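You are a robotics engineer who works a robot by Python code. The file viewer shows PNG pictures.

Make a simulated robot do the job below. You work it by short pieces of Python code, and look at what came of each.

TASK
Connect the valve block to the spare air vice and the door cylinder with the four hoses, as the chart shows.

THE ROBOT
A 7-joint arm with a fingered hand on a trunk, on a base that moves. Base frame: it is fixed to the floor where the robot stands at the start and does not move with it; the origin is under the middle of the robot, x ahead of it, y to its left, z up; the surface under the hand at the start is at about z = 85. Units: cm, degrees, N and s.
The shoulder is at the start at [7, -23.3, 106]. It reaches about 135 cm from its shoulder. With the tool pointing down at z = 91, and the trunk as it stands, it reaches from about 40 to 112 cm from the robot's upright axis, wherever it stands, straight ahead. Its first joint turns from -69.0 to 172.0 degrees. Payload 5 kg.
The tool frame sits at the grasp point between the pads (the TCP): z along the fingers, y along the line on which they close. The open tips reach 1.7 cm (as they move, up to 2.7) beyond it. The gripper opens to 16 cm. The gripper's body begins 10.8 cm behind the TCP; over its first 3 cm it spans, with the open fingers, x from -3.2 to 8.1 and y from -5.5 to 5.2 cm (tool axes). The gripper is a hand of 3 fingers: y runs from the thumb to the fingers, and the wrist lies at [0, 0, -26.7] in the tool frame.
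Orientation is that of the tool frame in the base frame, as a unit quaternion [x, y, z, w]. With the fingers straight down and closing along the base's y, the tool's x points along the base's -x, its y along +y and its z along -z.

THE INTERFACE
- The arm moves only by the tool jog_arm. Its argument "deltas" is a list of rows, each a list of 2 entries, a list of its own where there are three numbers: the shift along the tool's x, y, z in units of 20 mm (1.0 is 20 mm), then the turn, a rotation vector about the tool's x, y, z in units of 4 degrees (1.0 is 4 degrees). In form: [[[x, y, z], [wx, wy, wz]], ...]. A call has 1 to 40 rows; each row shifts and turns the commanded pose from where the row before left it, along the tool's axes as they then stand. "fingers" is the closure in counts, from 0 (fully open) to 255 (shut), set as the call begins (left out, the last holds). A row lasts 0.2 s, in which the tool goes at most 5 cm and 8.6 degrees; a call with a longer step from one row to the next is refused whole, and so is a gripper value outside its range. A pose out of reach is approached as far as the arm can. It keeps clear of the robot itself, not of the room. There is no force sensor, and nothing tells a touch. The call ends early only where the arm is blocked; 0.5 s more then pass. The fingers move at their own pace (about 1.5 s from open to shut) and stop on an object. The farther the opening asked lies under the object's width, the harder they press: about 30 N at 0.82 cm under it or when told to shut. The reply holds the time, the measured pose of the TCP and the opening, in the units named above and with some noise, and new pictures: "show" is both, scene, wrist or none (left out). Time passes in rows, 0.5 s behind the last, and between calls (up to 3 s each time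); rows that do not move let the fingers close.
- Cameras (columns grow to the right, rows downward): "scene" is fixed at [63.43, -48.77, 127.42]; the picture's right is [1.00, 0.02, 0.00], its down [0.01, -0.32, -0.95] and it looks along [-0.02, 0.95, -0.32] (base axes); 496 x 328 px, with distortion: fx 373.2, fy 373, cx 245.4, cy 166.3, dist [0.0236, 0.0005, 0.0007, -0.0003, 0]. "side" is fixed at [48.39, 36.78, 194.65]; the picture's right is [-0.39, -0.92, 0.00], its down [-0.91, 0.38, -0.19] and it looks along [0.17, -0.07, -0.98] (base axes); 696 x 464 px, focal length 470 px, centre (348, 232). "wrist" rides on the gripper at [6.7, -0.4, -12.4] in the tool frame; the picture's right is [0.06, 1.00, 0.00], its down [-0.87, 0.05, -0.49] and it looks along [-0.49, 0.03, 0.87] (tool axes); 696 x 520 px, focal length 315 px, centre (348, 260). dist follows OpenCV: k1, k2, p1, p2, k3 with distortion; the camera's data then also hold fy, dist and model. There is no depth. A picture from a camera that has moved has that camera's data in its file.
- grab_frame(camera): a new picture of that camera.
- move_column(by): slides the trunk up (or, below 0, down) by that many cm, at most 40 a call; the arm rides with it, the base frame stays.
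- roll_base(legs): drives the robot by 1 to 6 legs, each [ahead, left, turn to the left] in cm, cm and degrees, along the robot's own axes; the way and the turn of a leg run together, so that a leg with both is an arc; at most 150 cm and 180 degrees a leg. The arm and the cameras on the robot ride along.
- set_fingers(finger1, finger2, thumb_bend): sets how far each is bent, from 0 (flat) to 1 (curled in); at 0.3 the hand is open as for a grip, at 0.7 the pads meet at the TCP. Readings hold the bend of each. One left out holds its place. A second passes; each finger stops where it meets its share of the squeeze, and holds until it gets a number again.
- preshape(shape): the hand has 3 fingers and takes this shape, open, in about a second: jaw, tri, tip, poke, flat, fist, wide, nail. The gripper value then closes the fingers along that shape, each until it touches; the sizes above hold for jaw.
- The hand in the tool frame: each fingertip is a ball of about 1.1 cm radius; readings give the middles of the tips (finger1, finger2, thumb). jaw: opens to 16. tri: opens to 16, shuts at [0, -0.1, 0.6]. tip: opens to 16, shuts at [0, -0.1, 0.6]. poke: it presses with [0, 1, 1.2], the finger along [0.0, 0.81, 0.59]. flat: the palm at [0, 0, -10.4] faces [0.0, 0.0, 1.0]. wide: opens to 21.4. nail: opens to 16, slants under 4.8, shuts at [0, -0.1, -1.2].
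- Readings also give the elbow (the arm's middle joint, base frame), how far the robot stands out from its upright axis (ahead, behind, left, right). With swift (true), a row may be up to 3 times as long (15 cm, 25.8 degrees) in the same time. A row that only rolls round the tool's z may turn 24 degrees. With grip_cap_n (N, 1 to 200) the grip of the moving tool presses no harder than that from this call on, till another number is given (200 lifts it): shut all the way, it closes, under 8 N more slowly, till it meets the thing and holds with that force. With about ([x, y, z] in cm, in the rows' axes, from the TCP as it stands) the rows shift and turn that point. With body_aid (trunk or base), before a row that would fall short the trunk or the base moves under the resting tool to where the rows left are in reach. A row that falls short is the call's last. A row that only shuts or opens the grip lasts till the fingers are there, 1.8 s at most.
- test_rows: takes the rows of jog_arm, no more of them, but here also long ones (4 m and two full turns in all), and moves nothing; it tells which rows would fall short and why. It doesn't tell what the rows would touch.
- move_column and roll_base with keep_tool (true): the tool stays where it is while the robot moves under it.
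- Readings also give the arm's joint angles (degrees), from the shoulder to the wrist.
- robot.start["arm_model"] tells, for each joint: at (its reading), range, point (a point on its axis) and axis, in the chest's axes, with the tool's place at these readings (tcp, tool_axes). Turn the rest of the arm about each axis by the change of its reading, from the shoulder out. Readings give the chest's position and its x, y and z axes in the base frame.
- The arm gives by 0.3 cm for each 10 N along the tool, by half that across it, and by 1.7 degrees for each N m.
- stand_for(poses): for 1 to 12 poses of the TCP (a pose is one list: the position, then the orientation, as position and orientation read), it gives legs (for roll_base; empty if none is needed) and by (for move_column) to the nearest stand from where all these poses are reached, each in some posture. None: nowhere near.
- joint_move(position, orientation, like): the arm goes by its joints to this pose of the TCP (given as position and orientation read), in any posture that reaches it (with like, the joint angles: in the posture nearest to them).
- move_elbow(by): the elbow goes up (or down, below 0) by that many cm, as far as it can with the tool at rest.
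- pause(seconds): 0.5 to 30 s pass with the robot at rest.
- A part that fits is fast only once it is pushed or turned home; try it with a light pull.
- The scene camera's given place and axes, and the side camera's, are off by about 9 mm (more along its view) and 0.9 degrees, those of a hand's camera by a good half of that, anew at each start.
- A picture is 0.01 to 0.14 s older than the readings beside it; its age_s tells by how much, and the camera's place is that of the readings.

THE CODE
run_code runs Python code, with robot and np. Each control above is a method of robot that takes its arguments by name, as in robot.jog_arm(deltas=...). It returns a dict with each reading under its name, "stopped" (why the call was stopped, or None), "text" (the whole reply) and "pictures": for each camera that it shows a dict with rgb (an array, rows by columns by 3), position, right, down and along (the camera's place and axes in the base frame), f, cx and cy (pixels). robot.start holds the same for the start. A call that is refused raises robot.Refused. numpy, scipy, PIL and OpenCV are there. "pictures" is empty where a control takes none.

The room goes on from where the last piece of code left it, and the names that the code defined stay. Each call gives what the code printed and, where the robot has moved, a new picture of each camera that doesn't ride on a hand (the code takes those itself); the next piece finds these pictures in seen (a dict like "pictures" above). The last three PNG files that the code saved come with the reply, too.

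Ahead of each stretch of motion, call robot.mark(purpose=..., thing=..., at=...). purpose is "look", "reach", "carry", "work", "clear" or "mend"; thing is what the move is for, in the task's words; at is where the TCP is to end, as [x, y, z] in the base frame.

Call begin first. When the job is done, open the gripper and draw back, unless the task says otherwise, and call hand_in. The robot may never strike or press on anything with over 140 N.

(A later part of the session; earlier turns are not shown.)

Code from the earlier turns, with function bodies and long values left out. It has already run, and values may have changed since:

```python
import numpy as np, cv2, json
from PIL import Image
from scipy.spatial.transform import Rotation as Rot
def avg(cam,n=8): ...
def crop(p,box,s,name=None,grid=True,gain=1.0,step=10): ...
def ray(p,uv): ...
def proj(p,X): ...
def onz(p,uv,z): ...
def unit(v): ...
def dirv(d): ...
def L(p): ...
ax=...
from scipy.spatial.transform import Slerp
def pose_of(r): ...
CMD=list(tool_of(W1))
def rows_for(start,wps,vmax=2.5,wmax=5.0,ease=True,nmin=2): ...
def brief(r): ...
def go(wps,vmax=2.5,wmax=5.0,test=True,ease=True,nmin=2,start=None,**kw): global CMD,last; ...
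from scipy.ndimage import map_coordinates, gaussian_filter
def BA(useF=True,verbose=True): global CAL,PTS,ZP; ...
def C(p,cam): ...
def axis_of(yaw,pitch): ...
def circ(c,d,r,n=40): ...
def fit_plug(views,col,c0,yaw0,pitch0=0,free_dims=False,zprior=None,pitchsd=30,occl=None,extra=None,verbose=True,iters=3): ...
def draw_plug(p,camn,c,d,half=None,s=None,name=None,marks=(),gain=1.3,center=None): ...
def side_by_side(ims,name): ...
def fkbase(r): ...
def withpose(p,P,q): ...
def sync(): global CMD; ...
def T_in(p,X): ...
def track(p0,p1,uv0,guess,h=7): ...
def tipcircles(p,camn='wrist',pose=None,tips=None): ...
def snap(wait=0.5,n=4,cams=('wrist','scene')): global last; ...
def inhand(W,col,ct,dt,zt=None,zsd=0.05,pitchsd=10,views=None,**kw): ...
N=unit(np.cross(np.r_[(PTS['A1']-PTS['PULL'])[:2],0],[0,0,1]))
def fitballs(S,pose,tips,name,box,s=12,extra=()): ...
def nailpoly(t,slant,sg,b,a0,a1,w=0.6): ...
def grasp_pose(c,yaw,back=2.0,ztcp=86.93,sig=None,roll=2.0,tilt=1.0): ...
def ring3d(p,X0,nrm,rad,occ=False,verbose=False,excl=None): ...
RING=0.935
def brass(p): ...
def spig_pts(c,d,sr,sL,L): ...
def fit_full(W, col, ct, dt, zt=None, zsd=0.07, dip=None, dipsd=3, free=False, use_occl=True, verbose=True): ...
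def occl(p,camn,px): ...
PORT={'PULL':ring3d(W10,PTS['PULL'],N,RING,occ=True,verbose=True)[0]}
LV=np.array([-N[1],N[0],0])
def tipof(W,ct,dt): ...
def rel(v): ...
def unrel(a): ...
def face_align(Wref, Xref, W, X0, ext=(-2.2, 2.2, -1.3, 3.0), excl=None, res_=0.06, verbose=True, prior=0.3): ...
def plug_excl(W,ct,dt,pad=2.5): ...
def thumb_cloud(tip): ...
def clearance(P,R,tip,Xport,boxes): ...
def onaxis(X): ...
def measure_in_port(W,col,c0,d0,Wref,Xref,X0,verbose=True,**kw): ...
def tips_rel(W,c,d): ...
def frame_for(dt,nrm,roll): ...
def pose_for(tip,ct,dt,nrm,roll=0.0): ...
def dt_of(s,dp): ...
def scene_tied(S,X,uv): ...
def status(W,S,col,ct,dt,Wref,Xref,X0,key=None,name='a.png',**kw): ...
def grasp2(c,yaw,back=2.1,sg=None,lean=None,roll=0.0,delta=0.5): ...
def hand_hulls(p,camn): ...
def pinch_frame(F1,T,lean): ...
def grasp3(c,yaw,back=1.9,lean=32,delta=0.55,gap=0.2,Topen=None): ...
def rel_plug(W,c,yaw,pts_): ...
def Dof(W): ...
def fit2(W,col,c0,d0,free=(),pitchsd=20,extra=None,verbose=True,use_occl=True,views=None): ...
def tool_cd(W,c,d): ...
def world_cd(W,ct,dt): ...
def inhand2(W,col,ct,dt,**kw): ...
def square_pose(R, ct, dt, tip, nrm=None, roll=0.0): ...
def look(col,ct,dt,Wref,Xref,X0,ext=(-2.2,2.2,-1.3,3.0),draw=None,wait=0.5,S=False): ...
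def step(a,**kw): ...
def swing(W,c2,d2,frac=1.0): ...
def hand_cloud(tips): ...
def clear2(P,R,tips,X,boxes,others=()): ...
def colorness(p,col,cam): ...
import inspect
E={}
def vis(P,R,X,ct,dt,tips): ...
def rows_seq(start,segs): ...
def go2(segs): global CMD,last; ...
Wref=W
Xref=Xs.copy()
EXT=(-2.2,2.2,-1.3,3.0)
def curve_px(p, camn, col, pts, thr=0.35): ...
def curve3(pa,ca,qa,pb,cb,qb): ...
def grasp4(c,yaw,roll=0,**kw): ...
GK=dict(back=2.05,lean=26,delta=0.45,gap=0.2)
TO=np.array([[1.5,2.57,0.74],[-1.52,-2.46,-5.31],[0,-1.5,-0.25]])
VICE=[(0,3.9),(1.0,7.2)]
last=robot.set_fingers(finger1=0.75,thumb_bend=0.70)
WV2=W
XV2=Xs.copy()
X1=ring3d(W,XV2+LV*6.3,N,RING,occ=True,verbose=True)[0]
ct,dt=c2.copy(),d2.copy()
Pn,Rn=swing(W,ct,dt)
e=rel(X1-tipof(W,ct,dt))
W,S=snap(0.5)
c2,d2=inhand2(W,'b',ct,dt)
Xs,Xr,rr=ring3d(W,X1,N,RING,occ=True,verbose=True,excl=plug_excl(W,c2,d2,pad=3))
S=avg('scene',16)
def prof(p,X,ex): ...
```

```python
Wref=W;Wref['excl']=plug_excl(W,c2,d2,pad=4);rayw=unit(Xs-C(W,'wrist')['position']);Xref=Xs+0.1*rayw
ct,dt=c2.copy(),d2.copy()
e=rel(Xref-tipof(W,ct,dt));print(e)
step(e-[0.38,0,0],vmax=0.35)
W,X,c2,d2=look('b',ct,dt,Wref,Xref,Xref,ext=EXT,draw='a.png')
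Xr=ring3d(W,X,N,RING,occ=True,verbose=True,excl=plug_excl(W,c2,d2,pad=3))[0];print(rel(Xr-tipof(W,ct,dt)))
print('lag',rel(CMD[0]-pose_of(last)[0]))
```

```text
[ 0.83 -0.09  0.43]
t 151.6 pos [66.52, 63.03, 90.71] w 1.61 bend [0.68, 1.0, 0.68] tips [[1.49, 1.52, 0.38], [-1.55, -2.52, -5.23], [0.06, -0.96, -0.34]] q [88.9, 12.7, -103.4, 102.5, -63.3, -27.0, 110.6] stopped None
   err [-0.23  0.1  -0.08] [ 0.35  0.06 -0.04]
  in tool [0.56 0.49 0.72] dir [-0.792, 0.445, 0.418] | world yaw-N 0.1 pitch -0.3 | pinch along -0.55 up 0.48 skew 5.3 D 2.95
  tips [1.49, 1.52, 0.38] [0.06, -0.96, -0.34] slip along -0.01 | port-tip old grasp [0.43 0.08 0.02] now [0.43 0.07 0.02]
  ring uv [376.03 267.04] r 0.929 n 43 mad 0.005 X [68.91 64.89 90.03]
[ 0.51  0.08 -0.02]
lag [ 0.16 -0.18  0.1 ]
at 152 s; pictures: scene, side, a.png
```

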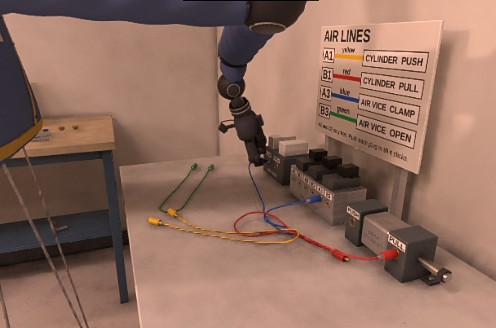

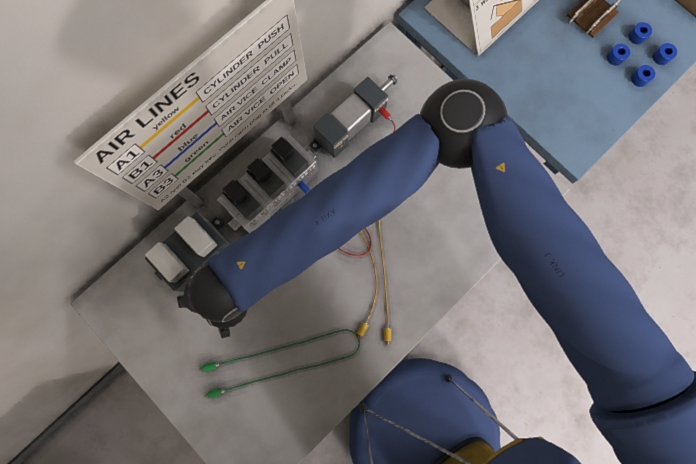

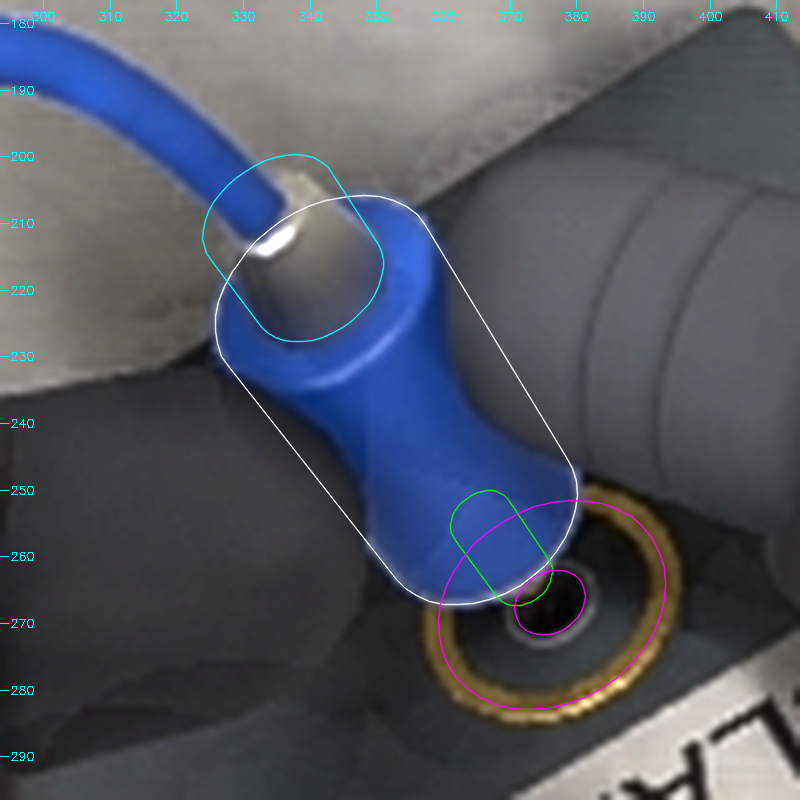

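```python
robot.mark(purpose='work',thing='push blue plug into CLAMP till it clicks',at=(CMD[0]+N*1.3).round(1).tolist())
lag0=rel(CMD[0]-pose_of(last)[0])
go([(CMD[0]+unrel([0.15,0.08,0]),CMD[1]),(CMD[0]+unrel([0.8,0.08,0]),CMD[1])],vmax=0.2,ease=False)
W,X,c2,d2=look('b',ct,dt,Wref,Xref,X,ext=EXT,draw='a.png')
print('lag',rel(CMD[0]-pose_of(last)[0])-lag0)
```

```text
t 153.4 pos [67.21, 63.37, 90.73] w 1.54 bend [0.68, 1.0, 0.68] tips [[1.49, 1.52, 0.38], [-1.55, -2.52, -5.23], [0.06, -0.96, -0.34]] q [88.8, 12.7, -103.3, 101.5, -63.1, -26.5, 109.6] stopped None
   err [-0.26  0.08 -0.06] [0.18 0.05 0.18]
  in tool [0.63 0.48 0.62] dir [-0.787, 0.457, 0.415] | world yaw-N 1.0 pitch -0.1 | pinch along -0.46 up 0.41 skew 6.0 D 2.95
  tips [1.49, 1.52, 0.38] [0.06, -0.96, -0.34] slip along -0.10 | port-tip old grasp [-0.1   0.04 -0.09] now [ 0.01 -0.01 -0.18]
lag [ 0.06  0.01 -0.04]
at 154 s; pictures: scene, side, a.png
```

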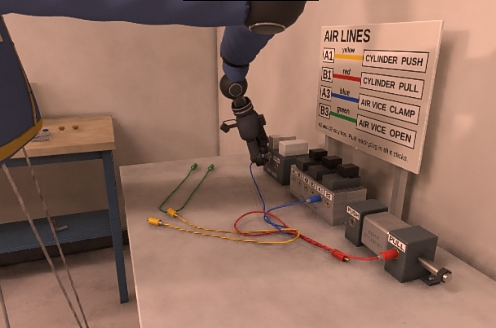

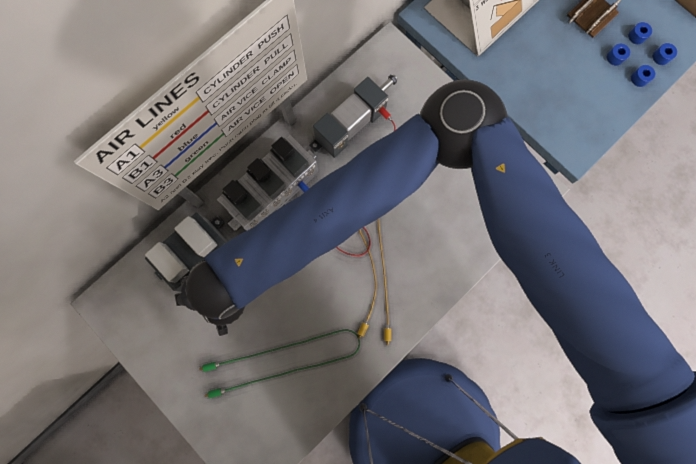

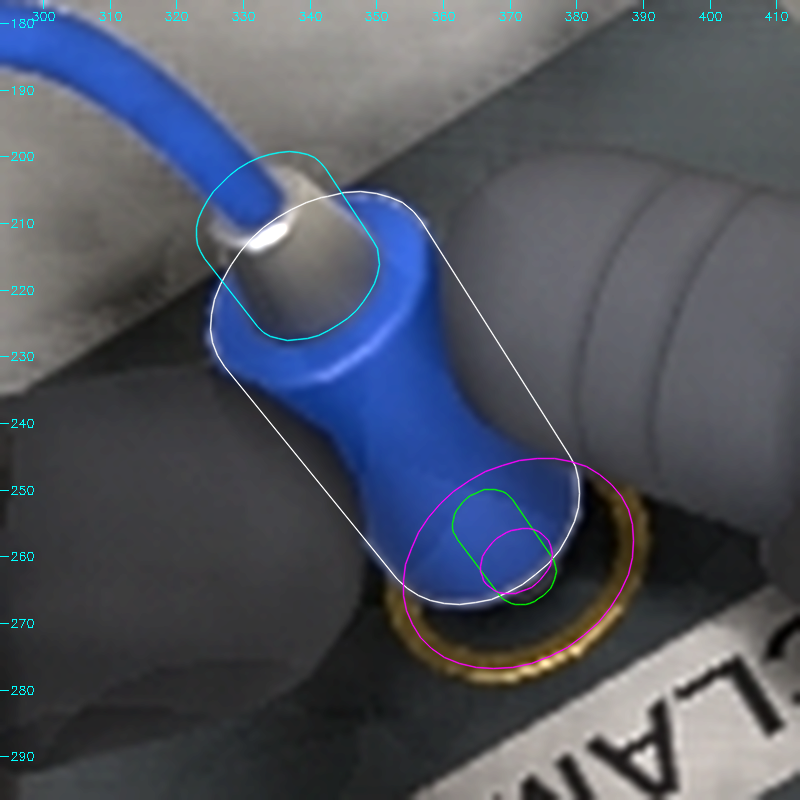

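```python
step([0.92,0,0],vmax=0.16)
def along_fix(e,W,X):
    r=rel(unit(X-C(W,'wrist')['position']));return e-r*e[2]/r[2]
W,X,c2,d2=look('b',ct,dt,Wref,Xref,X,ext=EXT,draw='a.png')
print('on axis',along_fix(rel(X-tipof(W,c2,d2)),W,X),'lag',rel(CMD[0]-pose_of(last)[0])-lag0)
Image.fromarray(W['rgb']).save('w.png')
```

```text
t 155.5 pos [67.89, 63.68, 90.82] w 1.48 bend [0.69, 1.0, 0.68] tips [[1.55, 1.5, 0.36], [-1.55, -2.52, -5.23], [0.05, -1.02, -0.19]] q [88.7, 12.5, -103.0, 100.3, -62.7, -25.9, 108.4] stopped None
   err [-0.44  0.07  0.03] [0.07 0.27 0.31]
  in tool [0.63 0.37 0.72] dir [-0.794, 0.454, 0.405] | world yaw-N 0.7 pitch 0.3 | pinch along -0.45 up 0.48 skew 3.4 D 2.98
  tips [1.55, 1.5, 0.36] [0.05, -1.02, -0.19] slip along -0.12 | port-tip old grasp [-0.85 -0.04 -0.14] now [-0.74 -0.   -0.12]
on axis [-0.88  0.01  0.  ] lag [ 0.23 -0.04 -0.14]
at 156 s; pictures: scene, side, a.png, w.png
```

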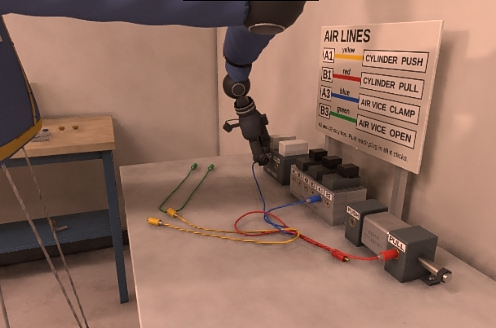

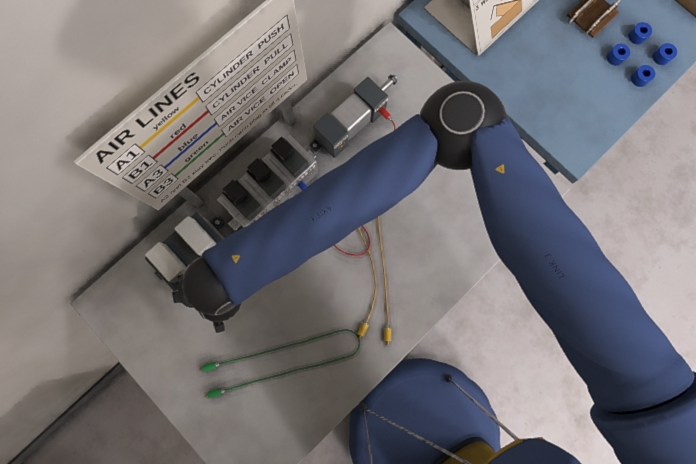

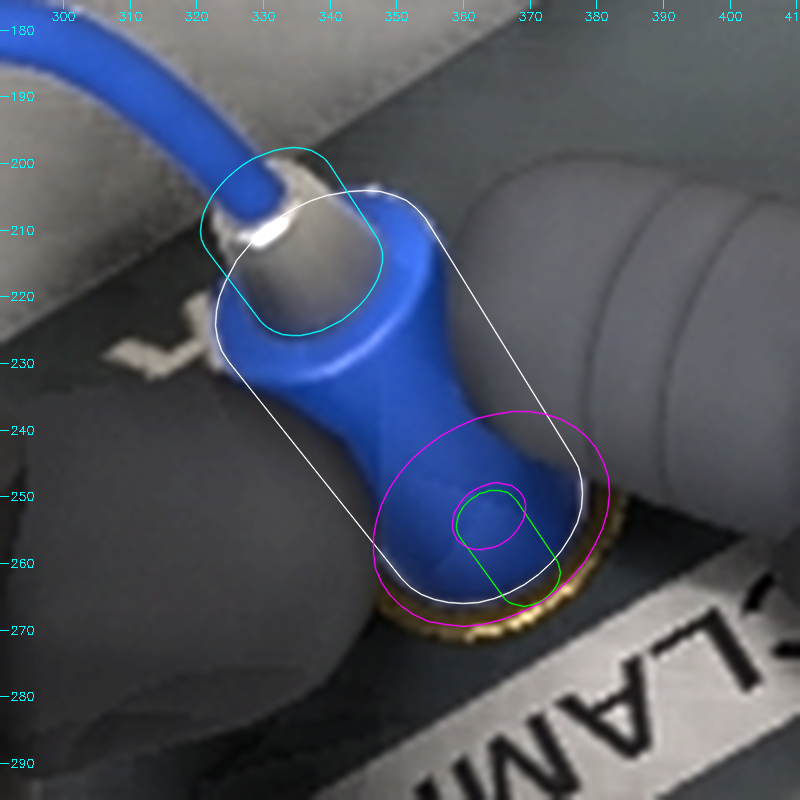

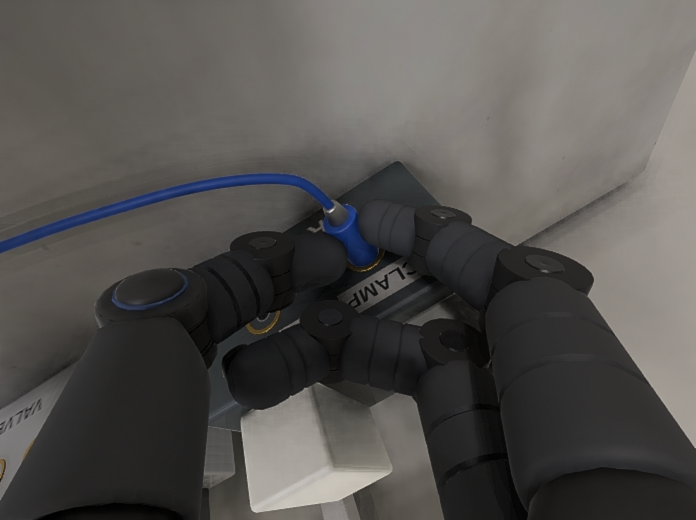

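```python
robot.mark(purpose='work',thing='light pull on blue plug in CLAMP',at=(CMD[0]-N*0.55).round(1).tolist())
step([-0.55,0,0],vmax=0.3)
W,X,c3,d3=look('b',c2,d2,Wref,Xref,X,ext=EXT,draw='a.png')
print('on axis',along_fix(rel(X-tipof(W,c3,d3)),W,X),'lag',rel(CMD[0]-pose_of(last)[0])-lag0)
```

```text
t 156.6 pos [67.95, 63.65, 90.87] w 1.46 bend [0.68, 1.0, 0.68] tips [[1.55, 1.5, 0.36], [-1.55, -2.52, -5.23], [0.05, -1.02, -0.19]] q [88.7, 12.6, -103.0, 100.8, -63.0, -26.5, 109.0] stopped None
   err [0.13 0.23 0.08] [ 0.24  0.07 -0.06]
  in tool [0.62 0.43 0.71] dir [-0.792, 0.455, 0.407] | world yaw-N 0.3 pitch 0.5 | pinch along -0.44 up 0.44 skew 5.2 D 3.01
  tips [1.49, 1.55, 0.41] [0.05, -1.02, -0.19] slip along 0.04 | port-tip old grasp [-0.71  0.04 -0.1 ] now [-0.75 -0.01 -0.13]
on axis [-0.91  0.    0.  ] lag [-0.35  0.01 -0.18]
at 157 s; pictures: scene, side, a.png
```

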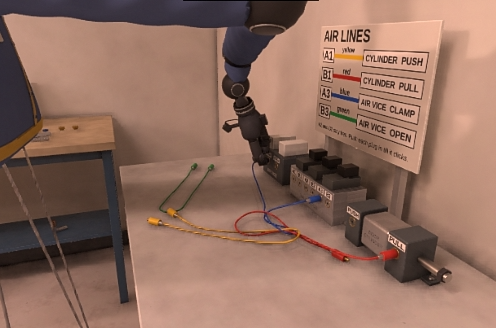

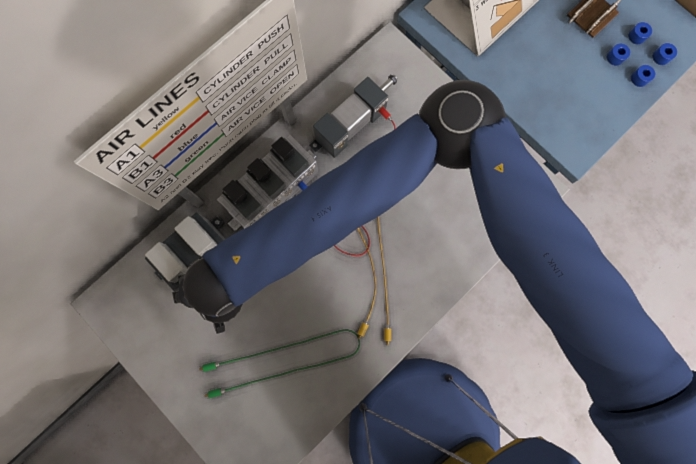

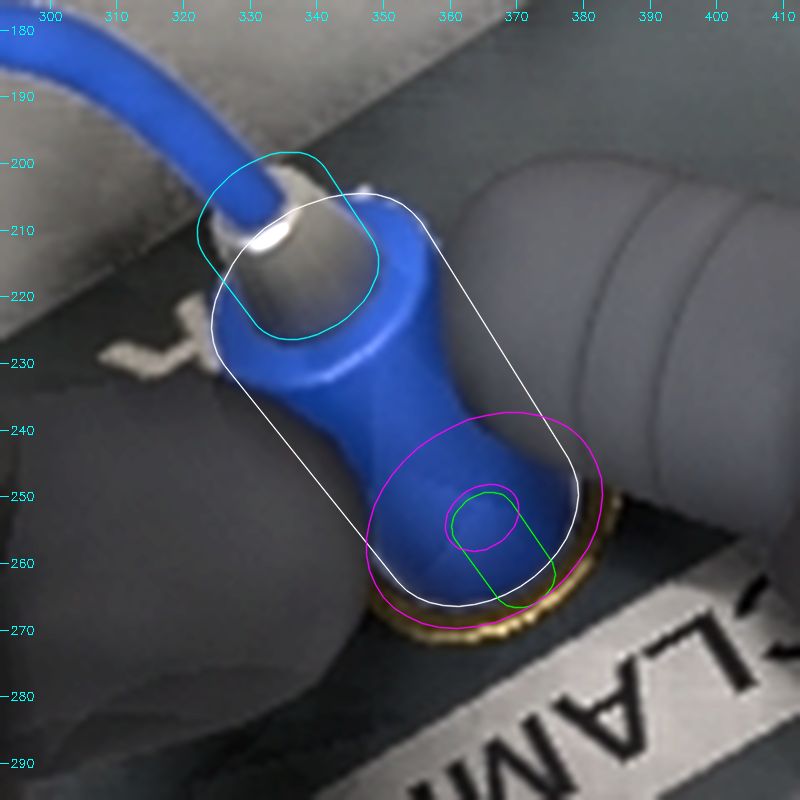

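```python
PORT['CLAMP']=X.copy()
robot.mark(purpose='clear',thing='blue plug in CLAMP',at=(CMD[0]+unrel([-3,0,3])).round(1).tolist())
last=robot.set_fingers(finger1=0.635,thumb_bend=0.62);brief(last)
W,=snap(0,n=4,cams=('wrist',));S=avg('scene',24);D=avg('side',10)
print('lag',rel(CMD[0]-pose_of(last)[0])-lag0)
crop(S,[225,195,335,265],11,'s.png',gain=1.3)
crop(S,[135,150,405,280],4.5,'s2.png',gain=1.3,step=20)
crop(D,[320,200,420,360],6.5,'d.png',gain=1.2);
```

```text
t 158.2 pos [67.68, 63.64, 90.89] w 3.24 bend [0.63, 1.0, 0.63] tips [[1.47, 2.55, 0.64], [-1.55, -2.52, -5.23], [0.04, -1.97, -0.34]] q [88.7, 12.5, -103.0, 100.8, -63.0, -26.5, 109.2] stopped None
lag [-0.11 -0.08 -0.2 ]
at 158 s; pictures: scene, side, s.png, s2.png, d.png
```

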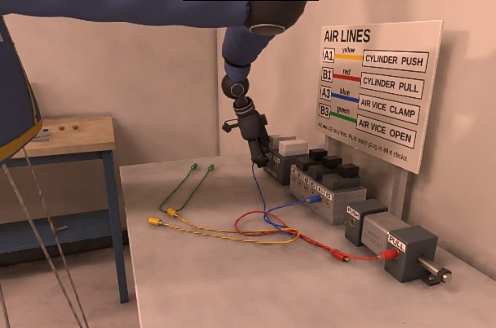

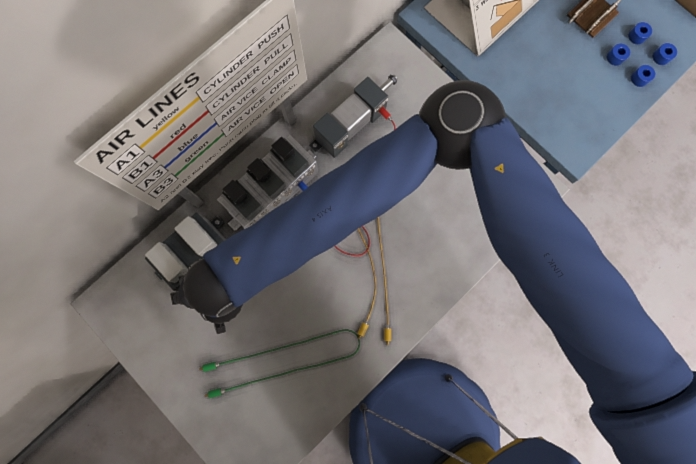

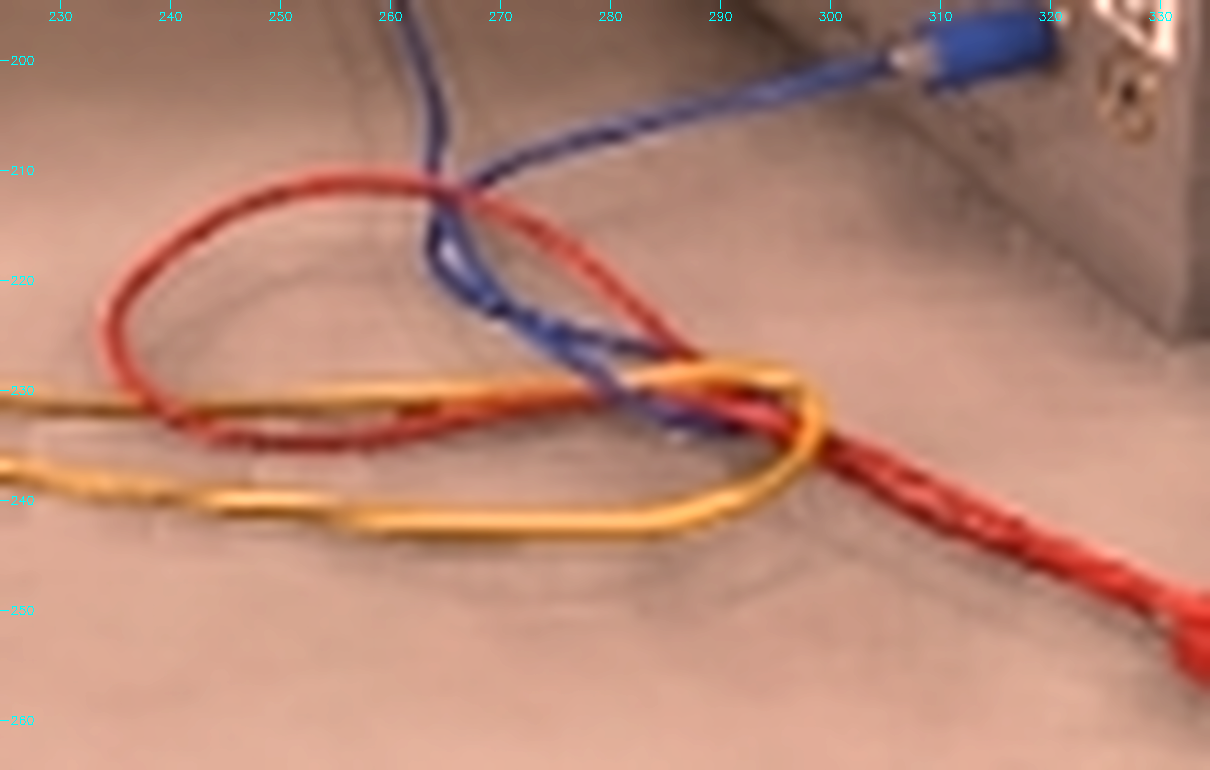

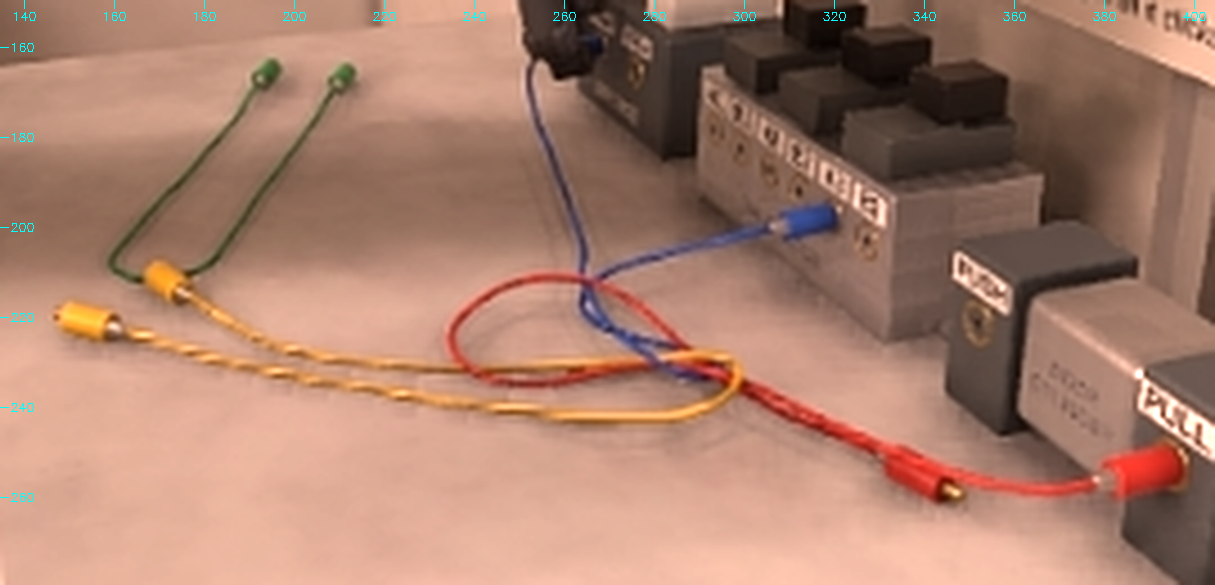

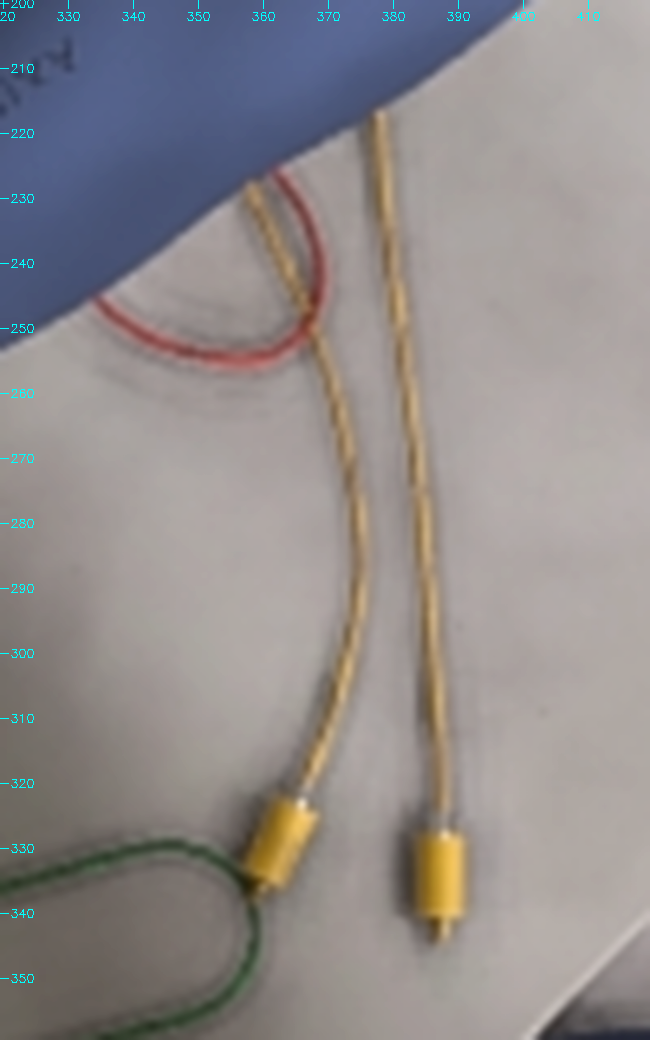

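```python
sync()
views=[(S,'scene'),(D,'side')]
for k,col,yaw in [('g1','g',79),('g2','g',79)]:
    c0=PTS[k].copy();c0[2]=86.1
    E[k]=fit_plug(views,col,c0,yaw,0,zprior=(86.1,0.1),pitchsd=3)
for k,col,yaw,px in [('y1','y',125,(362.5,329.5)),('y2','y',155,(387.5,334))]:
    E[k]=fit_plug(views,col,onz(C(D,'side'),np.array(px),86.1),yaw,0,zprior=(86.1,0.1),pitchsd=3)
ZL=86.0
c=E['g1'][0].copy();c[2]=ZL;yaw=E['g1'][1]
def mygrasp(c,yaw,roll=3):
    g=grasp4(c,yaw,roll,**GK);return g[0]+[0,0,-0.12]-dirv(yaw)*0.05,g[1]
g=mygrasp(c,yaw)
def to_hover(g,h=1.7,via=None):
    P0,R0=CMD;sl=Slerp([0,1],Rot.concatenate([R0,g[1]]));hov=g[0]+[0,0,h];p2=P0+unrel([-3.0,0,3.4]);d=unit((p2-hov)*[1,1,0])
    return [(P0+unrel([-0.8,0,1.7]),R0),(p2,sl(0.04))]+([(via,sl(0.5))] if via is not None else [])+[(hov+d*3+[0,0,3.0],sl(0.92)),(hov,g[1])]
wps=to_hover(g)
print(robot.test_rows(deltas=rows_for(CMD,wps+[g],2.5,5))['text'],len(rows_for(CMD,wps,2.5,5)))
ctB,dtB,tipsB=np.array([0.56,0.49,0.72]),unit(np.array([-0.792,0.445,0.418])),np.array([[1.49,1.52,.38],[-1.55,-2.52,-5.23],[.06,-.96,-.34]])
for roll in (-10,0,10):
    P,R=square_pose(g[1],ctB,dtB,PORT['OPEN']+N*0.86,roll=roll);print(roll,clear2(P,R,tipsB,PORT['OPEN'],VICE,others=[6.0]))
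```

```text
plug c [49.92 69.2  86.07] yaw 80.3 pitch -0.4 r 0.765 L 2.860 off [0.21 0.22] sd [0.02 0.05 0.06 1.49 2.38] rms 0.30
plug c [44.18 70.01 86.1 ] yaw 80.2 pitch 0.2 r 0.765 L 2.860 off [0.22 0.21] sd [0.02 0.05 0.06 1.51 2.35] rms 0.37
plug c [44.   34.62 86.17] yaw 128.1 pitch -5.2 r 0.765 L 2.860 off [0.17 0.25] sd [0.03 0.03 0.04 1.46 1.82] rms 0.31
plug c [40.77 29.92 86.14] yaw 154.0 pitch -1.8 r 0.765 L 2.860 off [0.16 0.18] sd [0.03 0.03 0.03 1.54 1.67] rms 0.30
every row is in reach
fingertips at the last pose, as now bent (base frame): [[47.6, 69.1, 86.4], [54.2, 66.5, 90.7], [52.1, 67.9, 86.0]] 18
-10 {'f1dist': 0.83, 'f1mid': 0.38, 'f1prox': 1.85, 'f2dist': 0.91, 'f2mid': 0.42, 'f2prox': -0.05, 'thdist': 0.92, 'thmid': 1.99, 'thprox': 3.85, 'cam': 11.93}
0 {'f1dist': 0.83, 'f1mid': 0.38, 'f1prox': 1.85, 'f2dist': 0.93, 'f2mid': 0.43, 'f2prox': -0.05, 'thdist': 0.92, 'thmid': 1.99, 'thprox': 3.85, 'cam': 11.93}
10 {'f1dist': 0.83, 'f1mid': 0.38, 'f1prox': 1.85, 'f2dist': 0.99, 'f2mid': 0.51, 'f2prox': -0.05, 'thdist': 0.92, 'thmid': 1.99, 'thprox': 3.89, 'cam': 11.84}
at 158 s; pictures: scene, side
```

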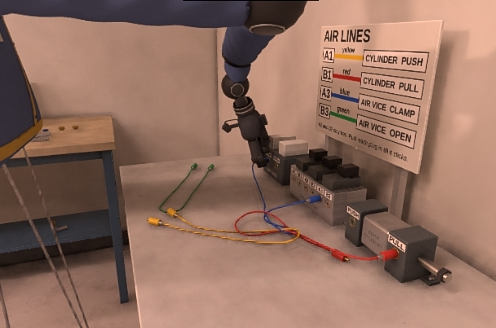

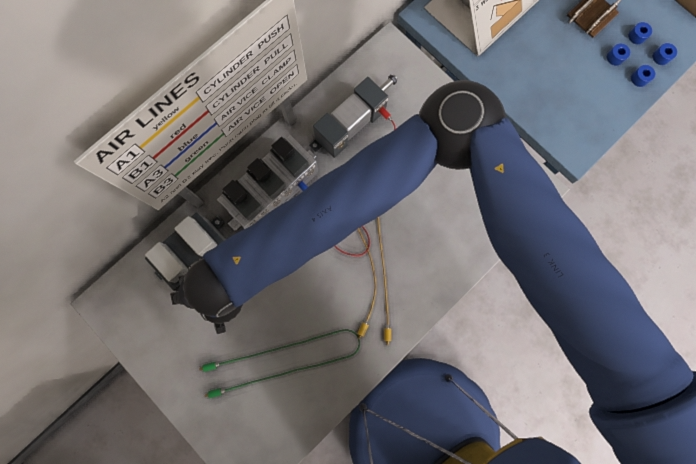

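```python
crop(W,[220,360,420,520],5,'w.png',gain=1.2)
Xc=PORT['CLAMP']
def onplane(cam,q,n0):
    r=ray(cam,np.array(q,float));r=r[1] if isinstance(r,tuple) else r;o=cam['position'];return o+r*((Xc+N*n0-o)@N)/(r@N)
pa={'tl':(242,415),'tr':(333,440)}
for lean in (26,29,32):
    kw=dict(GK);kw['lean']=lean
    gg=grasp4(c,yaw,3,**kw);gg=(gg[0]+[0,0,-0.12]-dirv(yaw)*0.05,gg[1])
    print(lean,{k:round(float((gg[0]+gg[1].apply(p))[:,2].min()-ZL+0.765),2) for k,p in hand_cloud(TO).items() if k in('f1dist','f1mid','thdist','thmid','cam')})
    pv=unit(tipsB[0]-tipsB[2]);Q=Rot.from_rotvec(-pv*np.radians(lean-26));mid=(tipsB[0]+tipsB[2])/2
    d_=Q.apply(dtB)
    if d_[2]<dtB[2]: Q=Q.inv();d_=Q.apply(dtB)
    c_=mid+Q.apply(ctB-mid)
    P,R=square_pose(gg[1],c_,d_,PORT['OPEN']+N*0.86);print('   ',clear2(P,R,tipsB,PORT['OPEN'],VICE,others=[6.0]))
    k=hand_cloud(tipsB)['f2prox'];w=np.array([rel(x) for x in P+R.apply(k)-PORT['OPEN']]);print('    knuckle',w[w[:,0].argmax()])
    print('    ',robot.test_rows(deltas=rows_for(CMD,[gg,(P,R)],4,8))['text'][:40])
crop(Wref,[220,360,420,520],5,'w2.png',gain=1.2);
```

```text
26 {'f1dist': 0.28, 'f1mid': 2.28, 'thdist': -0.02, 'thmid': 0.18, 'cam': 8.58}
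    {'f1dist': 0.83, 'f1mid': 0.38, 'f1prox': 1.85, 'f2dist': 0.93, 'f2mid': 0.43, 'f2prox': -0.05, 'thdist': 0.92, 'thmid': 1.99, 'thprox': 3.85, 'cam': 11.93}
    knuckle [1.05 0.75 6.38]
     every row is in reach
fingertips at the 
29 {'f1dist': 0.3, 'f1mid': 2.25, 'thdist': -0.02, 'thmid': 0.07, 'cam': 7.97}
    {'f1dist': 0.84, 'f1mid': 0.5, 'f1prox': 2.19, 'f2dist': 1.12, 'f2mid': 0.61, 'f2prox': 0.26, 'thdist': 0.93, 'thmid': 2.0, 'thprox': 3.99, 'cam': 12.11}
    knuckle [0.74 0.8  6.52]
     every row is in reach
fingertips at the 
32 {'f1dist': 0.32, 'f1mid': 2.22, 'thdist': -0.02, 'thmid': -0.03, 'cam': 7.34}
    {'f1dist': 0.84, 'f1mid': 0.62, 'f1prox': 2.52, 'f2dist': 1.29, 'f2mid': 0.79, 'f2prox': 0.57, 'thdist': 0.93, 'thmid': 2.02, 'thprox': 4.12, 'cam': 11.75}
    knuckle [0.43 0.75 6.48]
     every row is in reach
fingertips at the
at 158 s; pictures: scene, side, w.png, w2.png
```

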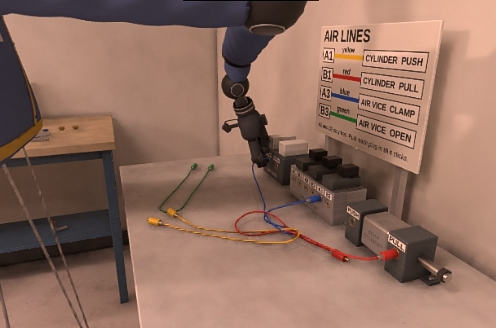

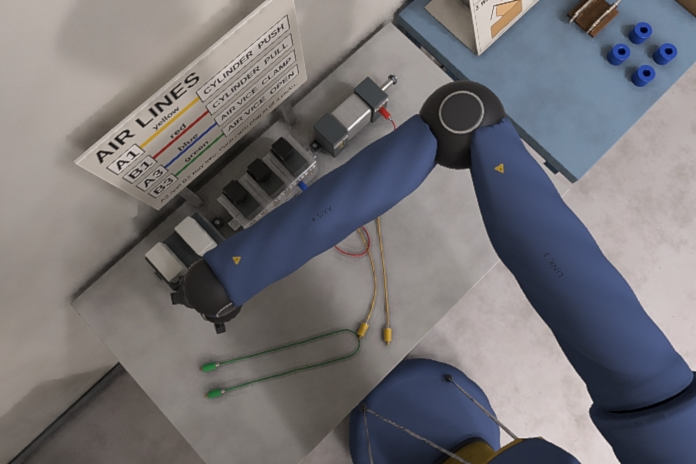

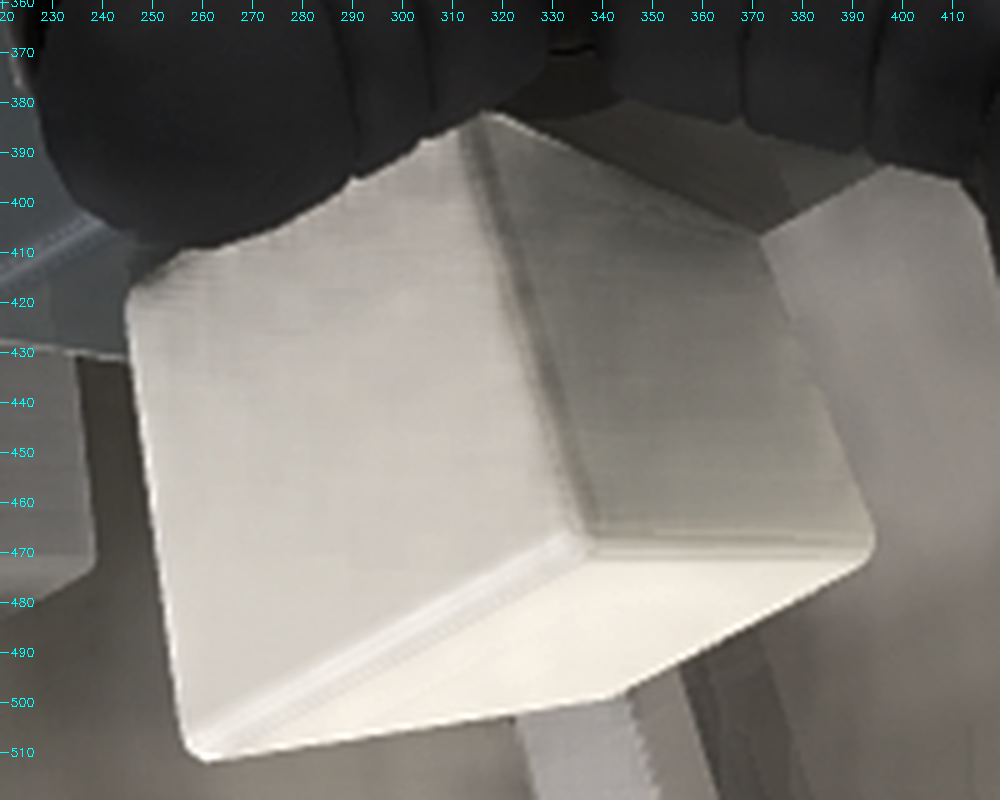

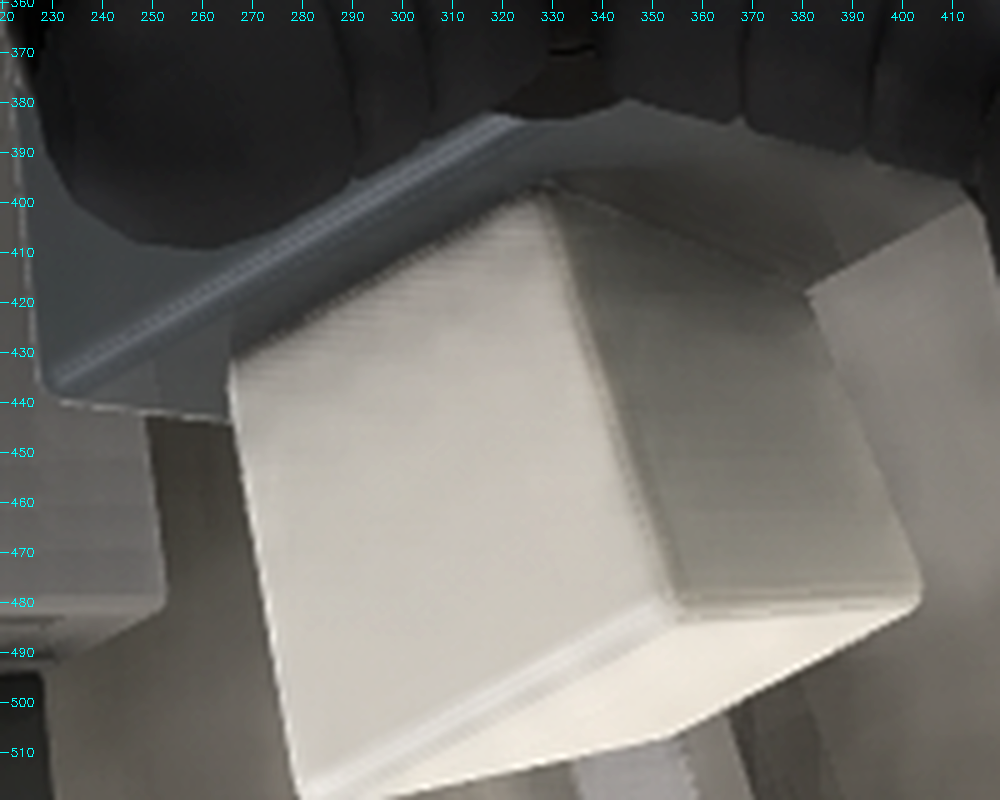

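```python
GK['lean']=28
g=mygrasp(c,yaw)
robot.mark(purpose='reach',thing='green hose plug',at=g[0].round(1).tolist())
go(to_hover(g),vmax=2.5,wmax=5)
last=robot.set_fingers(finger1=0.625,thumb_bend=0.64);brief(last)
W,=snap(0,cams=('wrist',))
Image.fromarray(W['rgb']).save('w.png')
fit_plug([(W,'wrist')],'g',c,yaw,0,pitchsd=1.5,occl=occl)
c,yaw,pit=fit_plug([(W,'wrist')],'g',c,yaw,0,zprior=(ZL,0.02),pitchsd=1.5,occl=occl)
draw_plug(W,'wrist',c,axis_of(yaw,pit),name='a.png',gain=1.5,half=80);print('lag',CMD[0]-pose_of(last)[0])
```

```text
t 162.2 pos [50.52, 68.88, 88.12] w 3.2 bend [0.63, 1.0, 0.63] tips [[1.47, 2.55, 0.64], [-1.55, -2.52, -5.23], [0.02, -1.76, -0.19]] q [86.3, 13.0, -106.5, 105.0, -44.2, -6.5, 44.2] stopped None
   err [-0.08 -0.11 -0.31] [-0.52  0.22  0.2 ]
t 163.1 pos [50.53, 68.93, 88.11] w 2.97 bend [0.62, 1.0, 0.65] tips [[1.48, 2.61, 0.6], [-1.55, -2.52, -5.23], [-0.03, -1.53, -0.33]] q [86.3, 13.0, -106.4, 104.9, -44.3, -6.5, 44.3] stopped None
plug c [49.97 69.55 86.03] yaw 81.4 pitch -2.3 r 0.765 L 2.860 off [0.23] sd [0.01 0.08 0.07 0.17 0.69] rms 0.19
plug c [49.97 69.58 86.  ] yaw 81.4 pitch -2.1 r 0.765 L 2.860 off [0.26] sd [0.   0.02 0.02 0.17 0.54] rms 0.19
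lag [0.07 0.06 0.32]
at 163 s; pictures: scene, side, w.png, a.png
```

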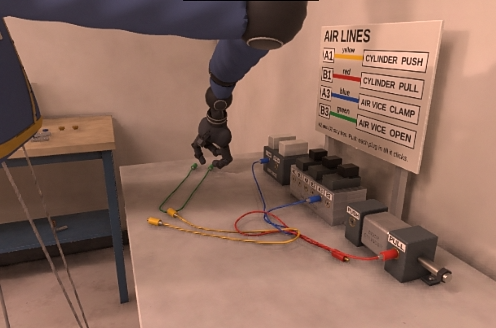

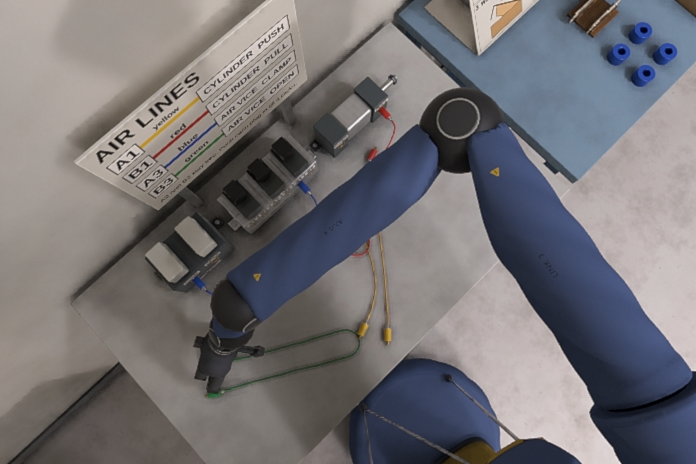

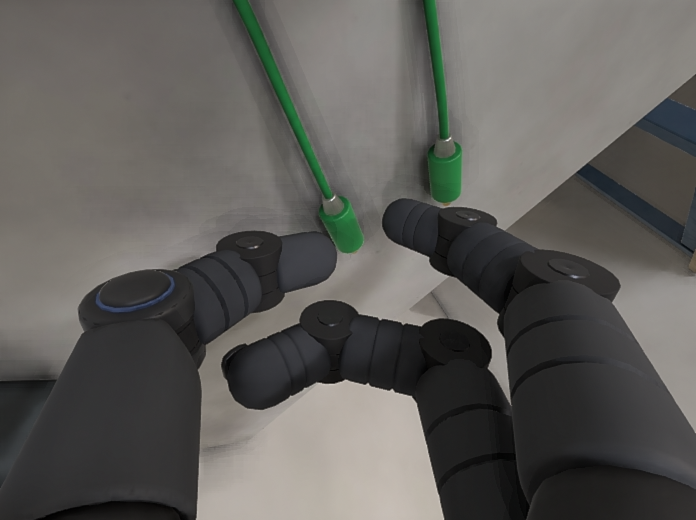

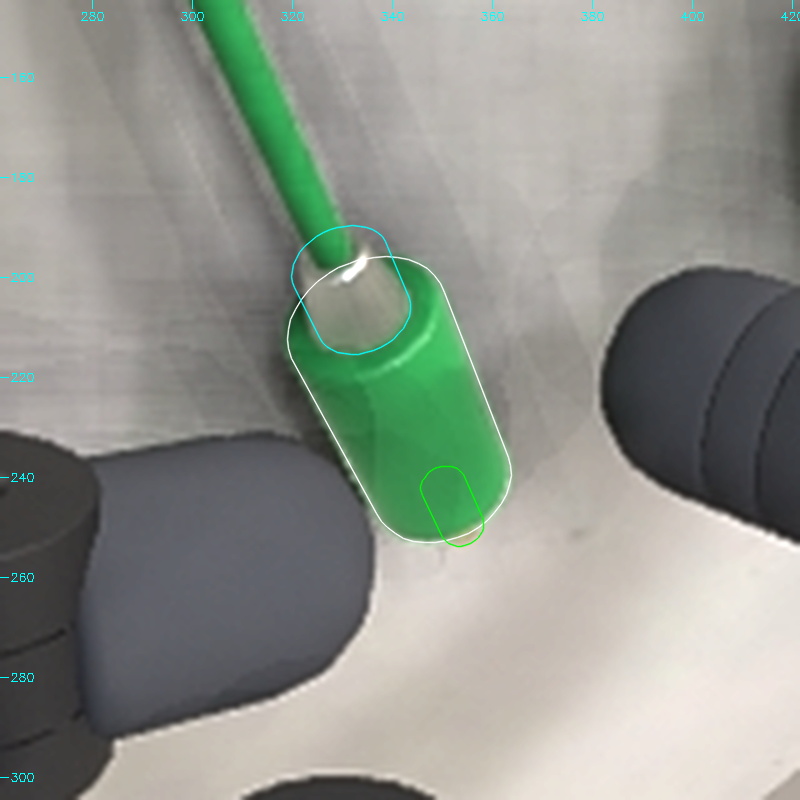

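```python
sync();g=mygrasp(c,yaw);print(g[0]-CMD[0])
go([g],vmax=0.8)
W,=snap(0.5,cams=('wrist',))
fit_plug([(W,'wrist')],'g',c,yaw,0,pitchsd=1.5,occl=occl)
c,yaw,pit=fit_plug([(W,'wrist')],'g',c,yaw,0,zprior=(ZL,0.02),pitchsd=1.5,occl=occl)
print(rel_plug(W,c,yaw,W['tips']),'lag',CMD[0]-pose_of(last)[0]);brief(last)
draw_plug(W,'wrist',c,axis_of(yaw,pit),name='a.png',gain=1.5,half=90);
```

```text
[ 0.12  0.45 -1.37]
t 164.0 pos [50.6, 69.33, 86.76] w 2.97 bend [0.62, 1.0, 0.65] tips [[1.48, 2.61, 0.6], [-1.55, -2.52, -5.23], [-0.03, -1.53, -0.33]] q [85.3, 12.5, -106.9, 103.7, -43.3, -6.6, 42.0] stopped None
   err [-0.05 -0.05  0.02] [ 0.15 -0.13  0.13]
plug c [49.94 69.49 85.87] yaw 81.3 pitch -1.7 r 0.765 L 2.860 off [0.17] sd [0.01 0.07 0.06 0.16 0.6 ] rms 0.26
plug c [49.93 69.35 85.99] yaw 81.3 pitch -2.5 r 0.765 L 2.860 off [0.02] sd [0.   0.02 0.02 0.15 0.45] rms 0.26
[array([-0.12,  2.36,  0.73]), array([-1.75, -4.7 ,  4.86]), array([-0.51, -2.12,  0.48])] lag [ 0.02  0.06 -0.01]
t 164.5 pos [50.63, 69.32, 86.75] w 2.97 bend [0.62, 1.0, 0.65] tips [[1.48, 2.61, 0.6], [-1.55, -2.52, -5.23], [-0.03, -1.53, -0.33]] q [85.3, 12.6, -106.9, 103.6, -43.3, -6.6, 42.0] stopped None
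at 164 s; pictures: scene, side, a.png
```

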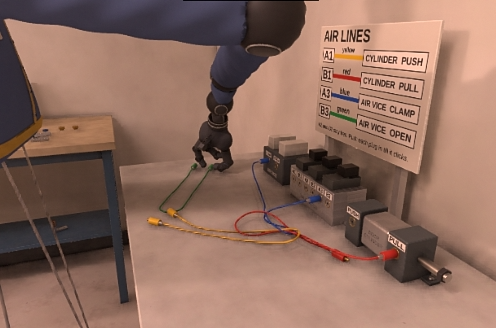

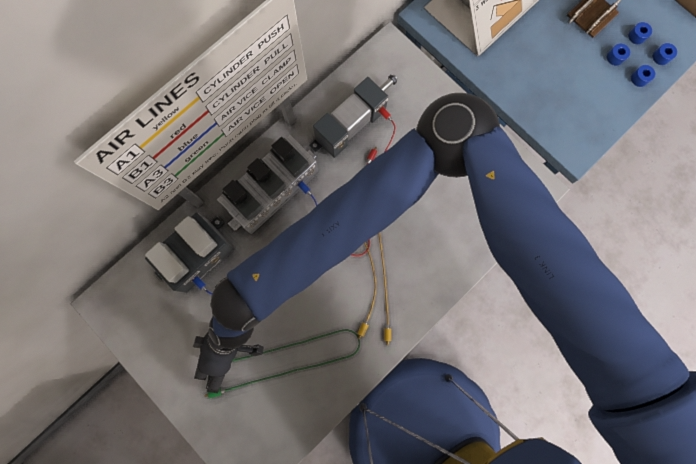

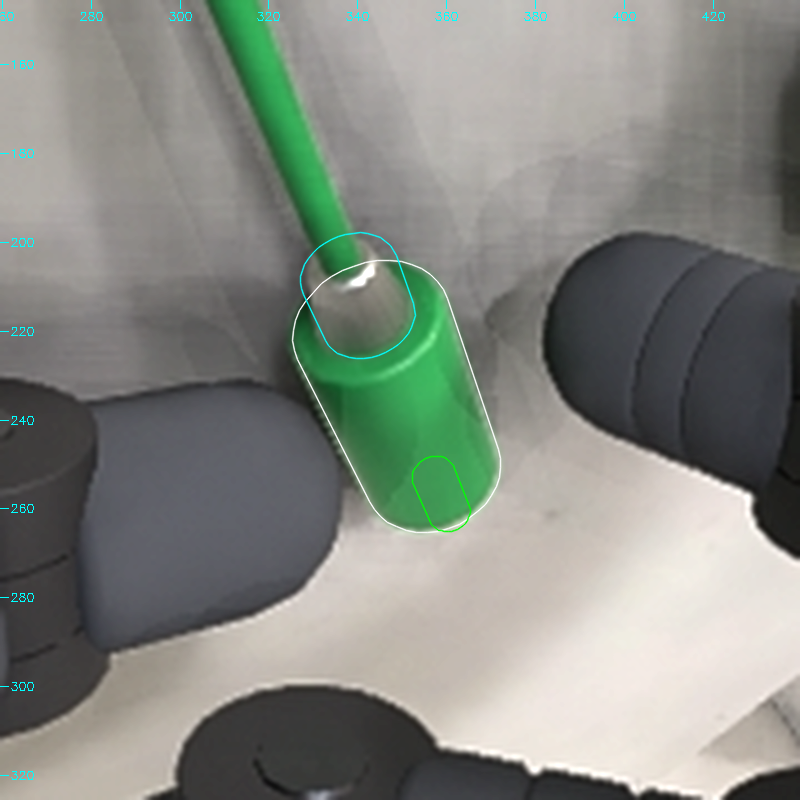

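```python
def close_on(col):
    global last
    last=robot.set_fingers(finger1=0.675);brief(last)
    last=robot.set_fingers(finger1=0.75,thumb_bend=0.70);brief(last)
    W,=snap(0.5,cams=('wrist',));brief(last)
    ct,dt=inhand2(W,col,np.array([0.6,0.65,0.9]),unit(np.array([-0.76,0.46,0.46])))
    print(world_cd(W,ct,dt),'lag',CMD[0]-pose_of(last)[0])
    draw_plug(W,'wrist',*world_cd(W,ct,dt),name='a.png',gain=1.5,half=90)
    return W,ct,dt,W['tips'].copy()
W,ct,dt,tips=close_on('g')
X0=PORT['CLAMP']-LV*5.97;print(X0,PORT['OPEN'])
for roll in (-10,0,10):
    P,R=square_pose(CMD[1],ct,dt,X0+N*0.86,roll=roll);print(roll,clear2(P,R,tips,X0,VICE,others=[6.0]))
```

```text
t 165.3 pos [50.62, 69.33, 86.76] w 2.11 bend [0.67, 1.0, 0.65] tips [[1.39, 1.69, 0.55], [-1.55, -2.52, -5.23], [-0.03, -1.53, -0.33]] q [85.3, 12.6, -106.9, 103.7, -43.3, -6.6, 42.0] stopped None
t 166.3 pos [50.62, 69.33, 86.74] w 1.41 bend [0.66, 1.0, 0.75] tips [[1.47, 1.91, 0.58], [-1.5, -2.5, -5.18], [0.04, -0.59, 0.16]] q [85.3, 12.6, -106.9, 103.7, -43.3, -6.6, 42.0] stopped None
t 166.8 pos [50.62, 69.33, 86.74] w 1.4 bend [0.66, 1.0, 0.75] tips [[1.47, 1.91, 0.58], [-1.5, -2.5, -5.18], [0.04, -0.59, 0.16]] q [85.3, 12.6, -106.9, 103.7, -43.3, -6.6, 42.0] stopped None
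  in tool [0.57 0.85 1.21] dir [-0.748, 0.465, 0.474] | world yaw-N 71.8 pitch 0.9 | pinch along -0.63 up 0.61 skew 5.8 D 2.91
(array([49.43, 69.84, 85.83]), array([-0.04,  1.  ,  0.02])) lag [ 0.03  0.05 -0.  ]
[71.2  59.36 90.11] [70.97 59.23 90.09]
-10 {'f1dist': 0.91, 'f1mid': 0.52, 'f1prox': 2.37, 'f2dist': 1.66, 'f2mid': 1.16, 'f2prox': 0.67, 'thdist': 1.03, 'thmid': 2.2, 'thprox': 4.64, 'cam': 12.54}
0 {'f1dist': 0.91, 'f1mid': 0.52, 'f1prox': 2.35, 'f2dist': 1.7, 'f2mid': 1.2, 'f2prox': 0.67, 'thdist': 1.03, 'thmid': 2.2, 'thprox': 4.64, 'cam': 12.16}
10 {'f1dist': 0.91, 'f1mid': 0.52, 'f1prox': 2.35, 'f2dist': 1.78, 'f2mid': 1.25, 'f2prox': 0.67, 'thdist': 1.03, 'thmid': 2.2, 'thprox': 4.7, 'cam': 11.54}
at 167 s; pictures: scene, side, a.png
```

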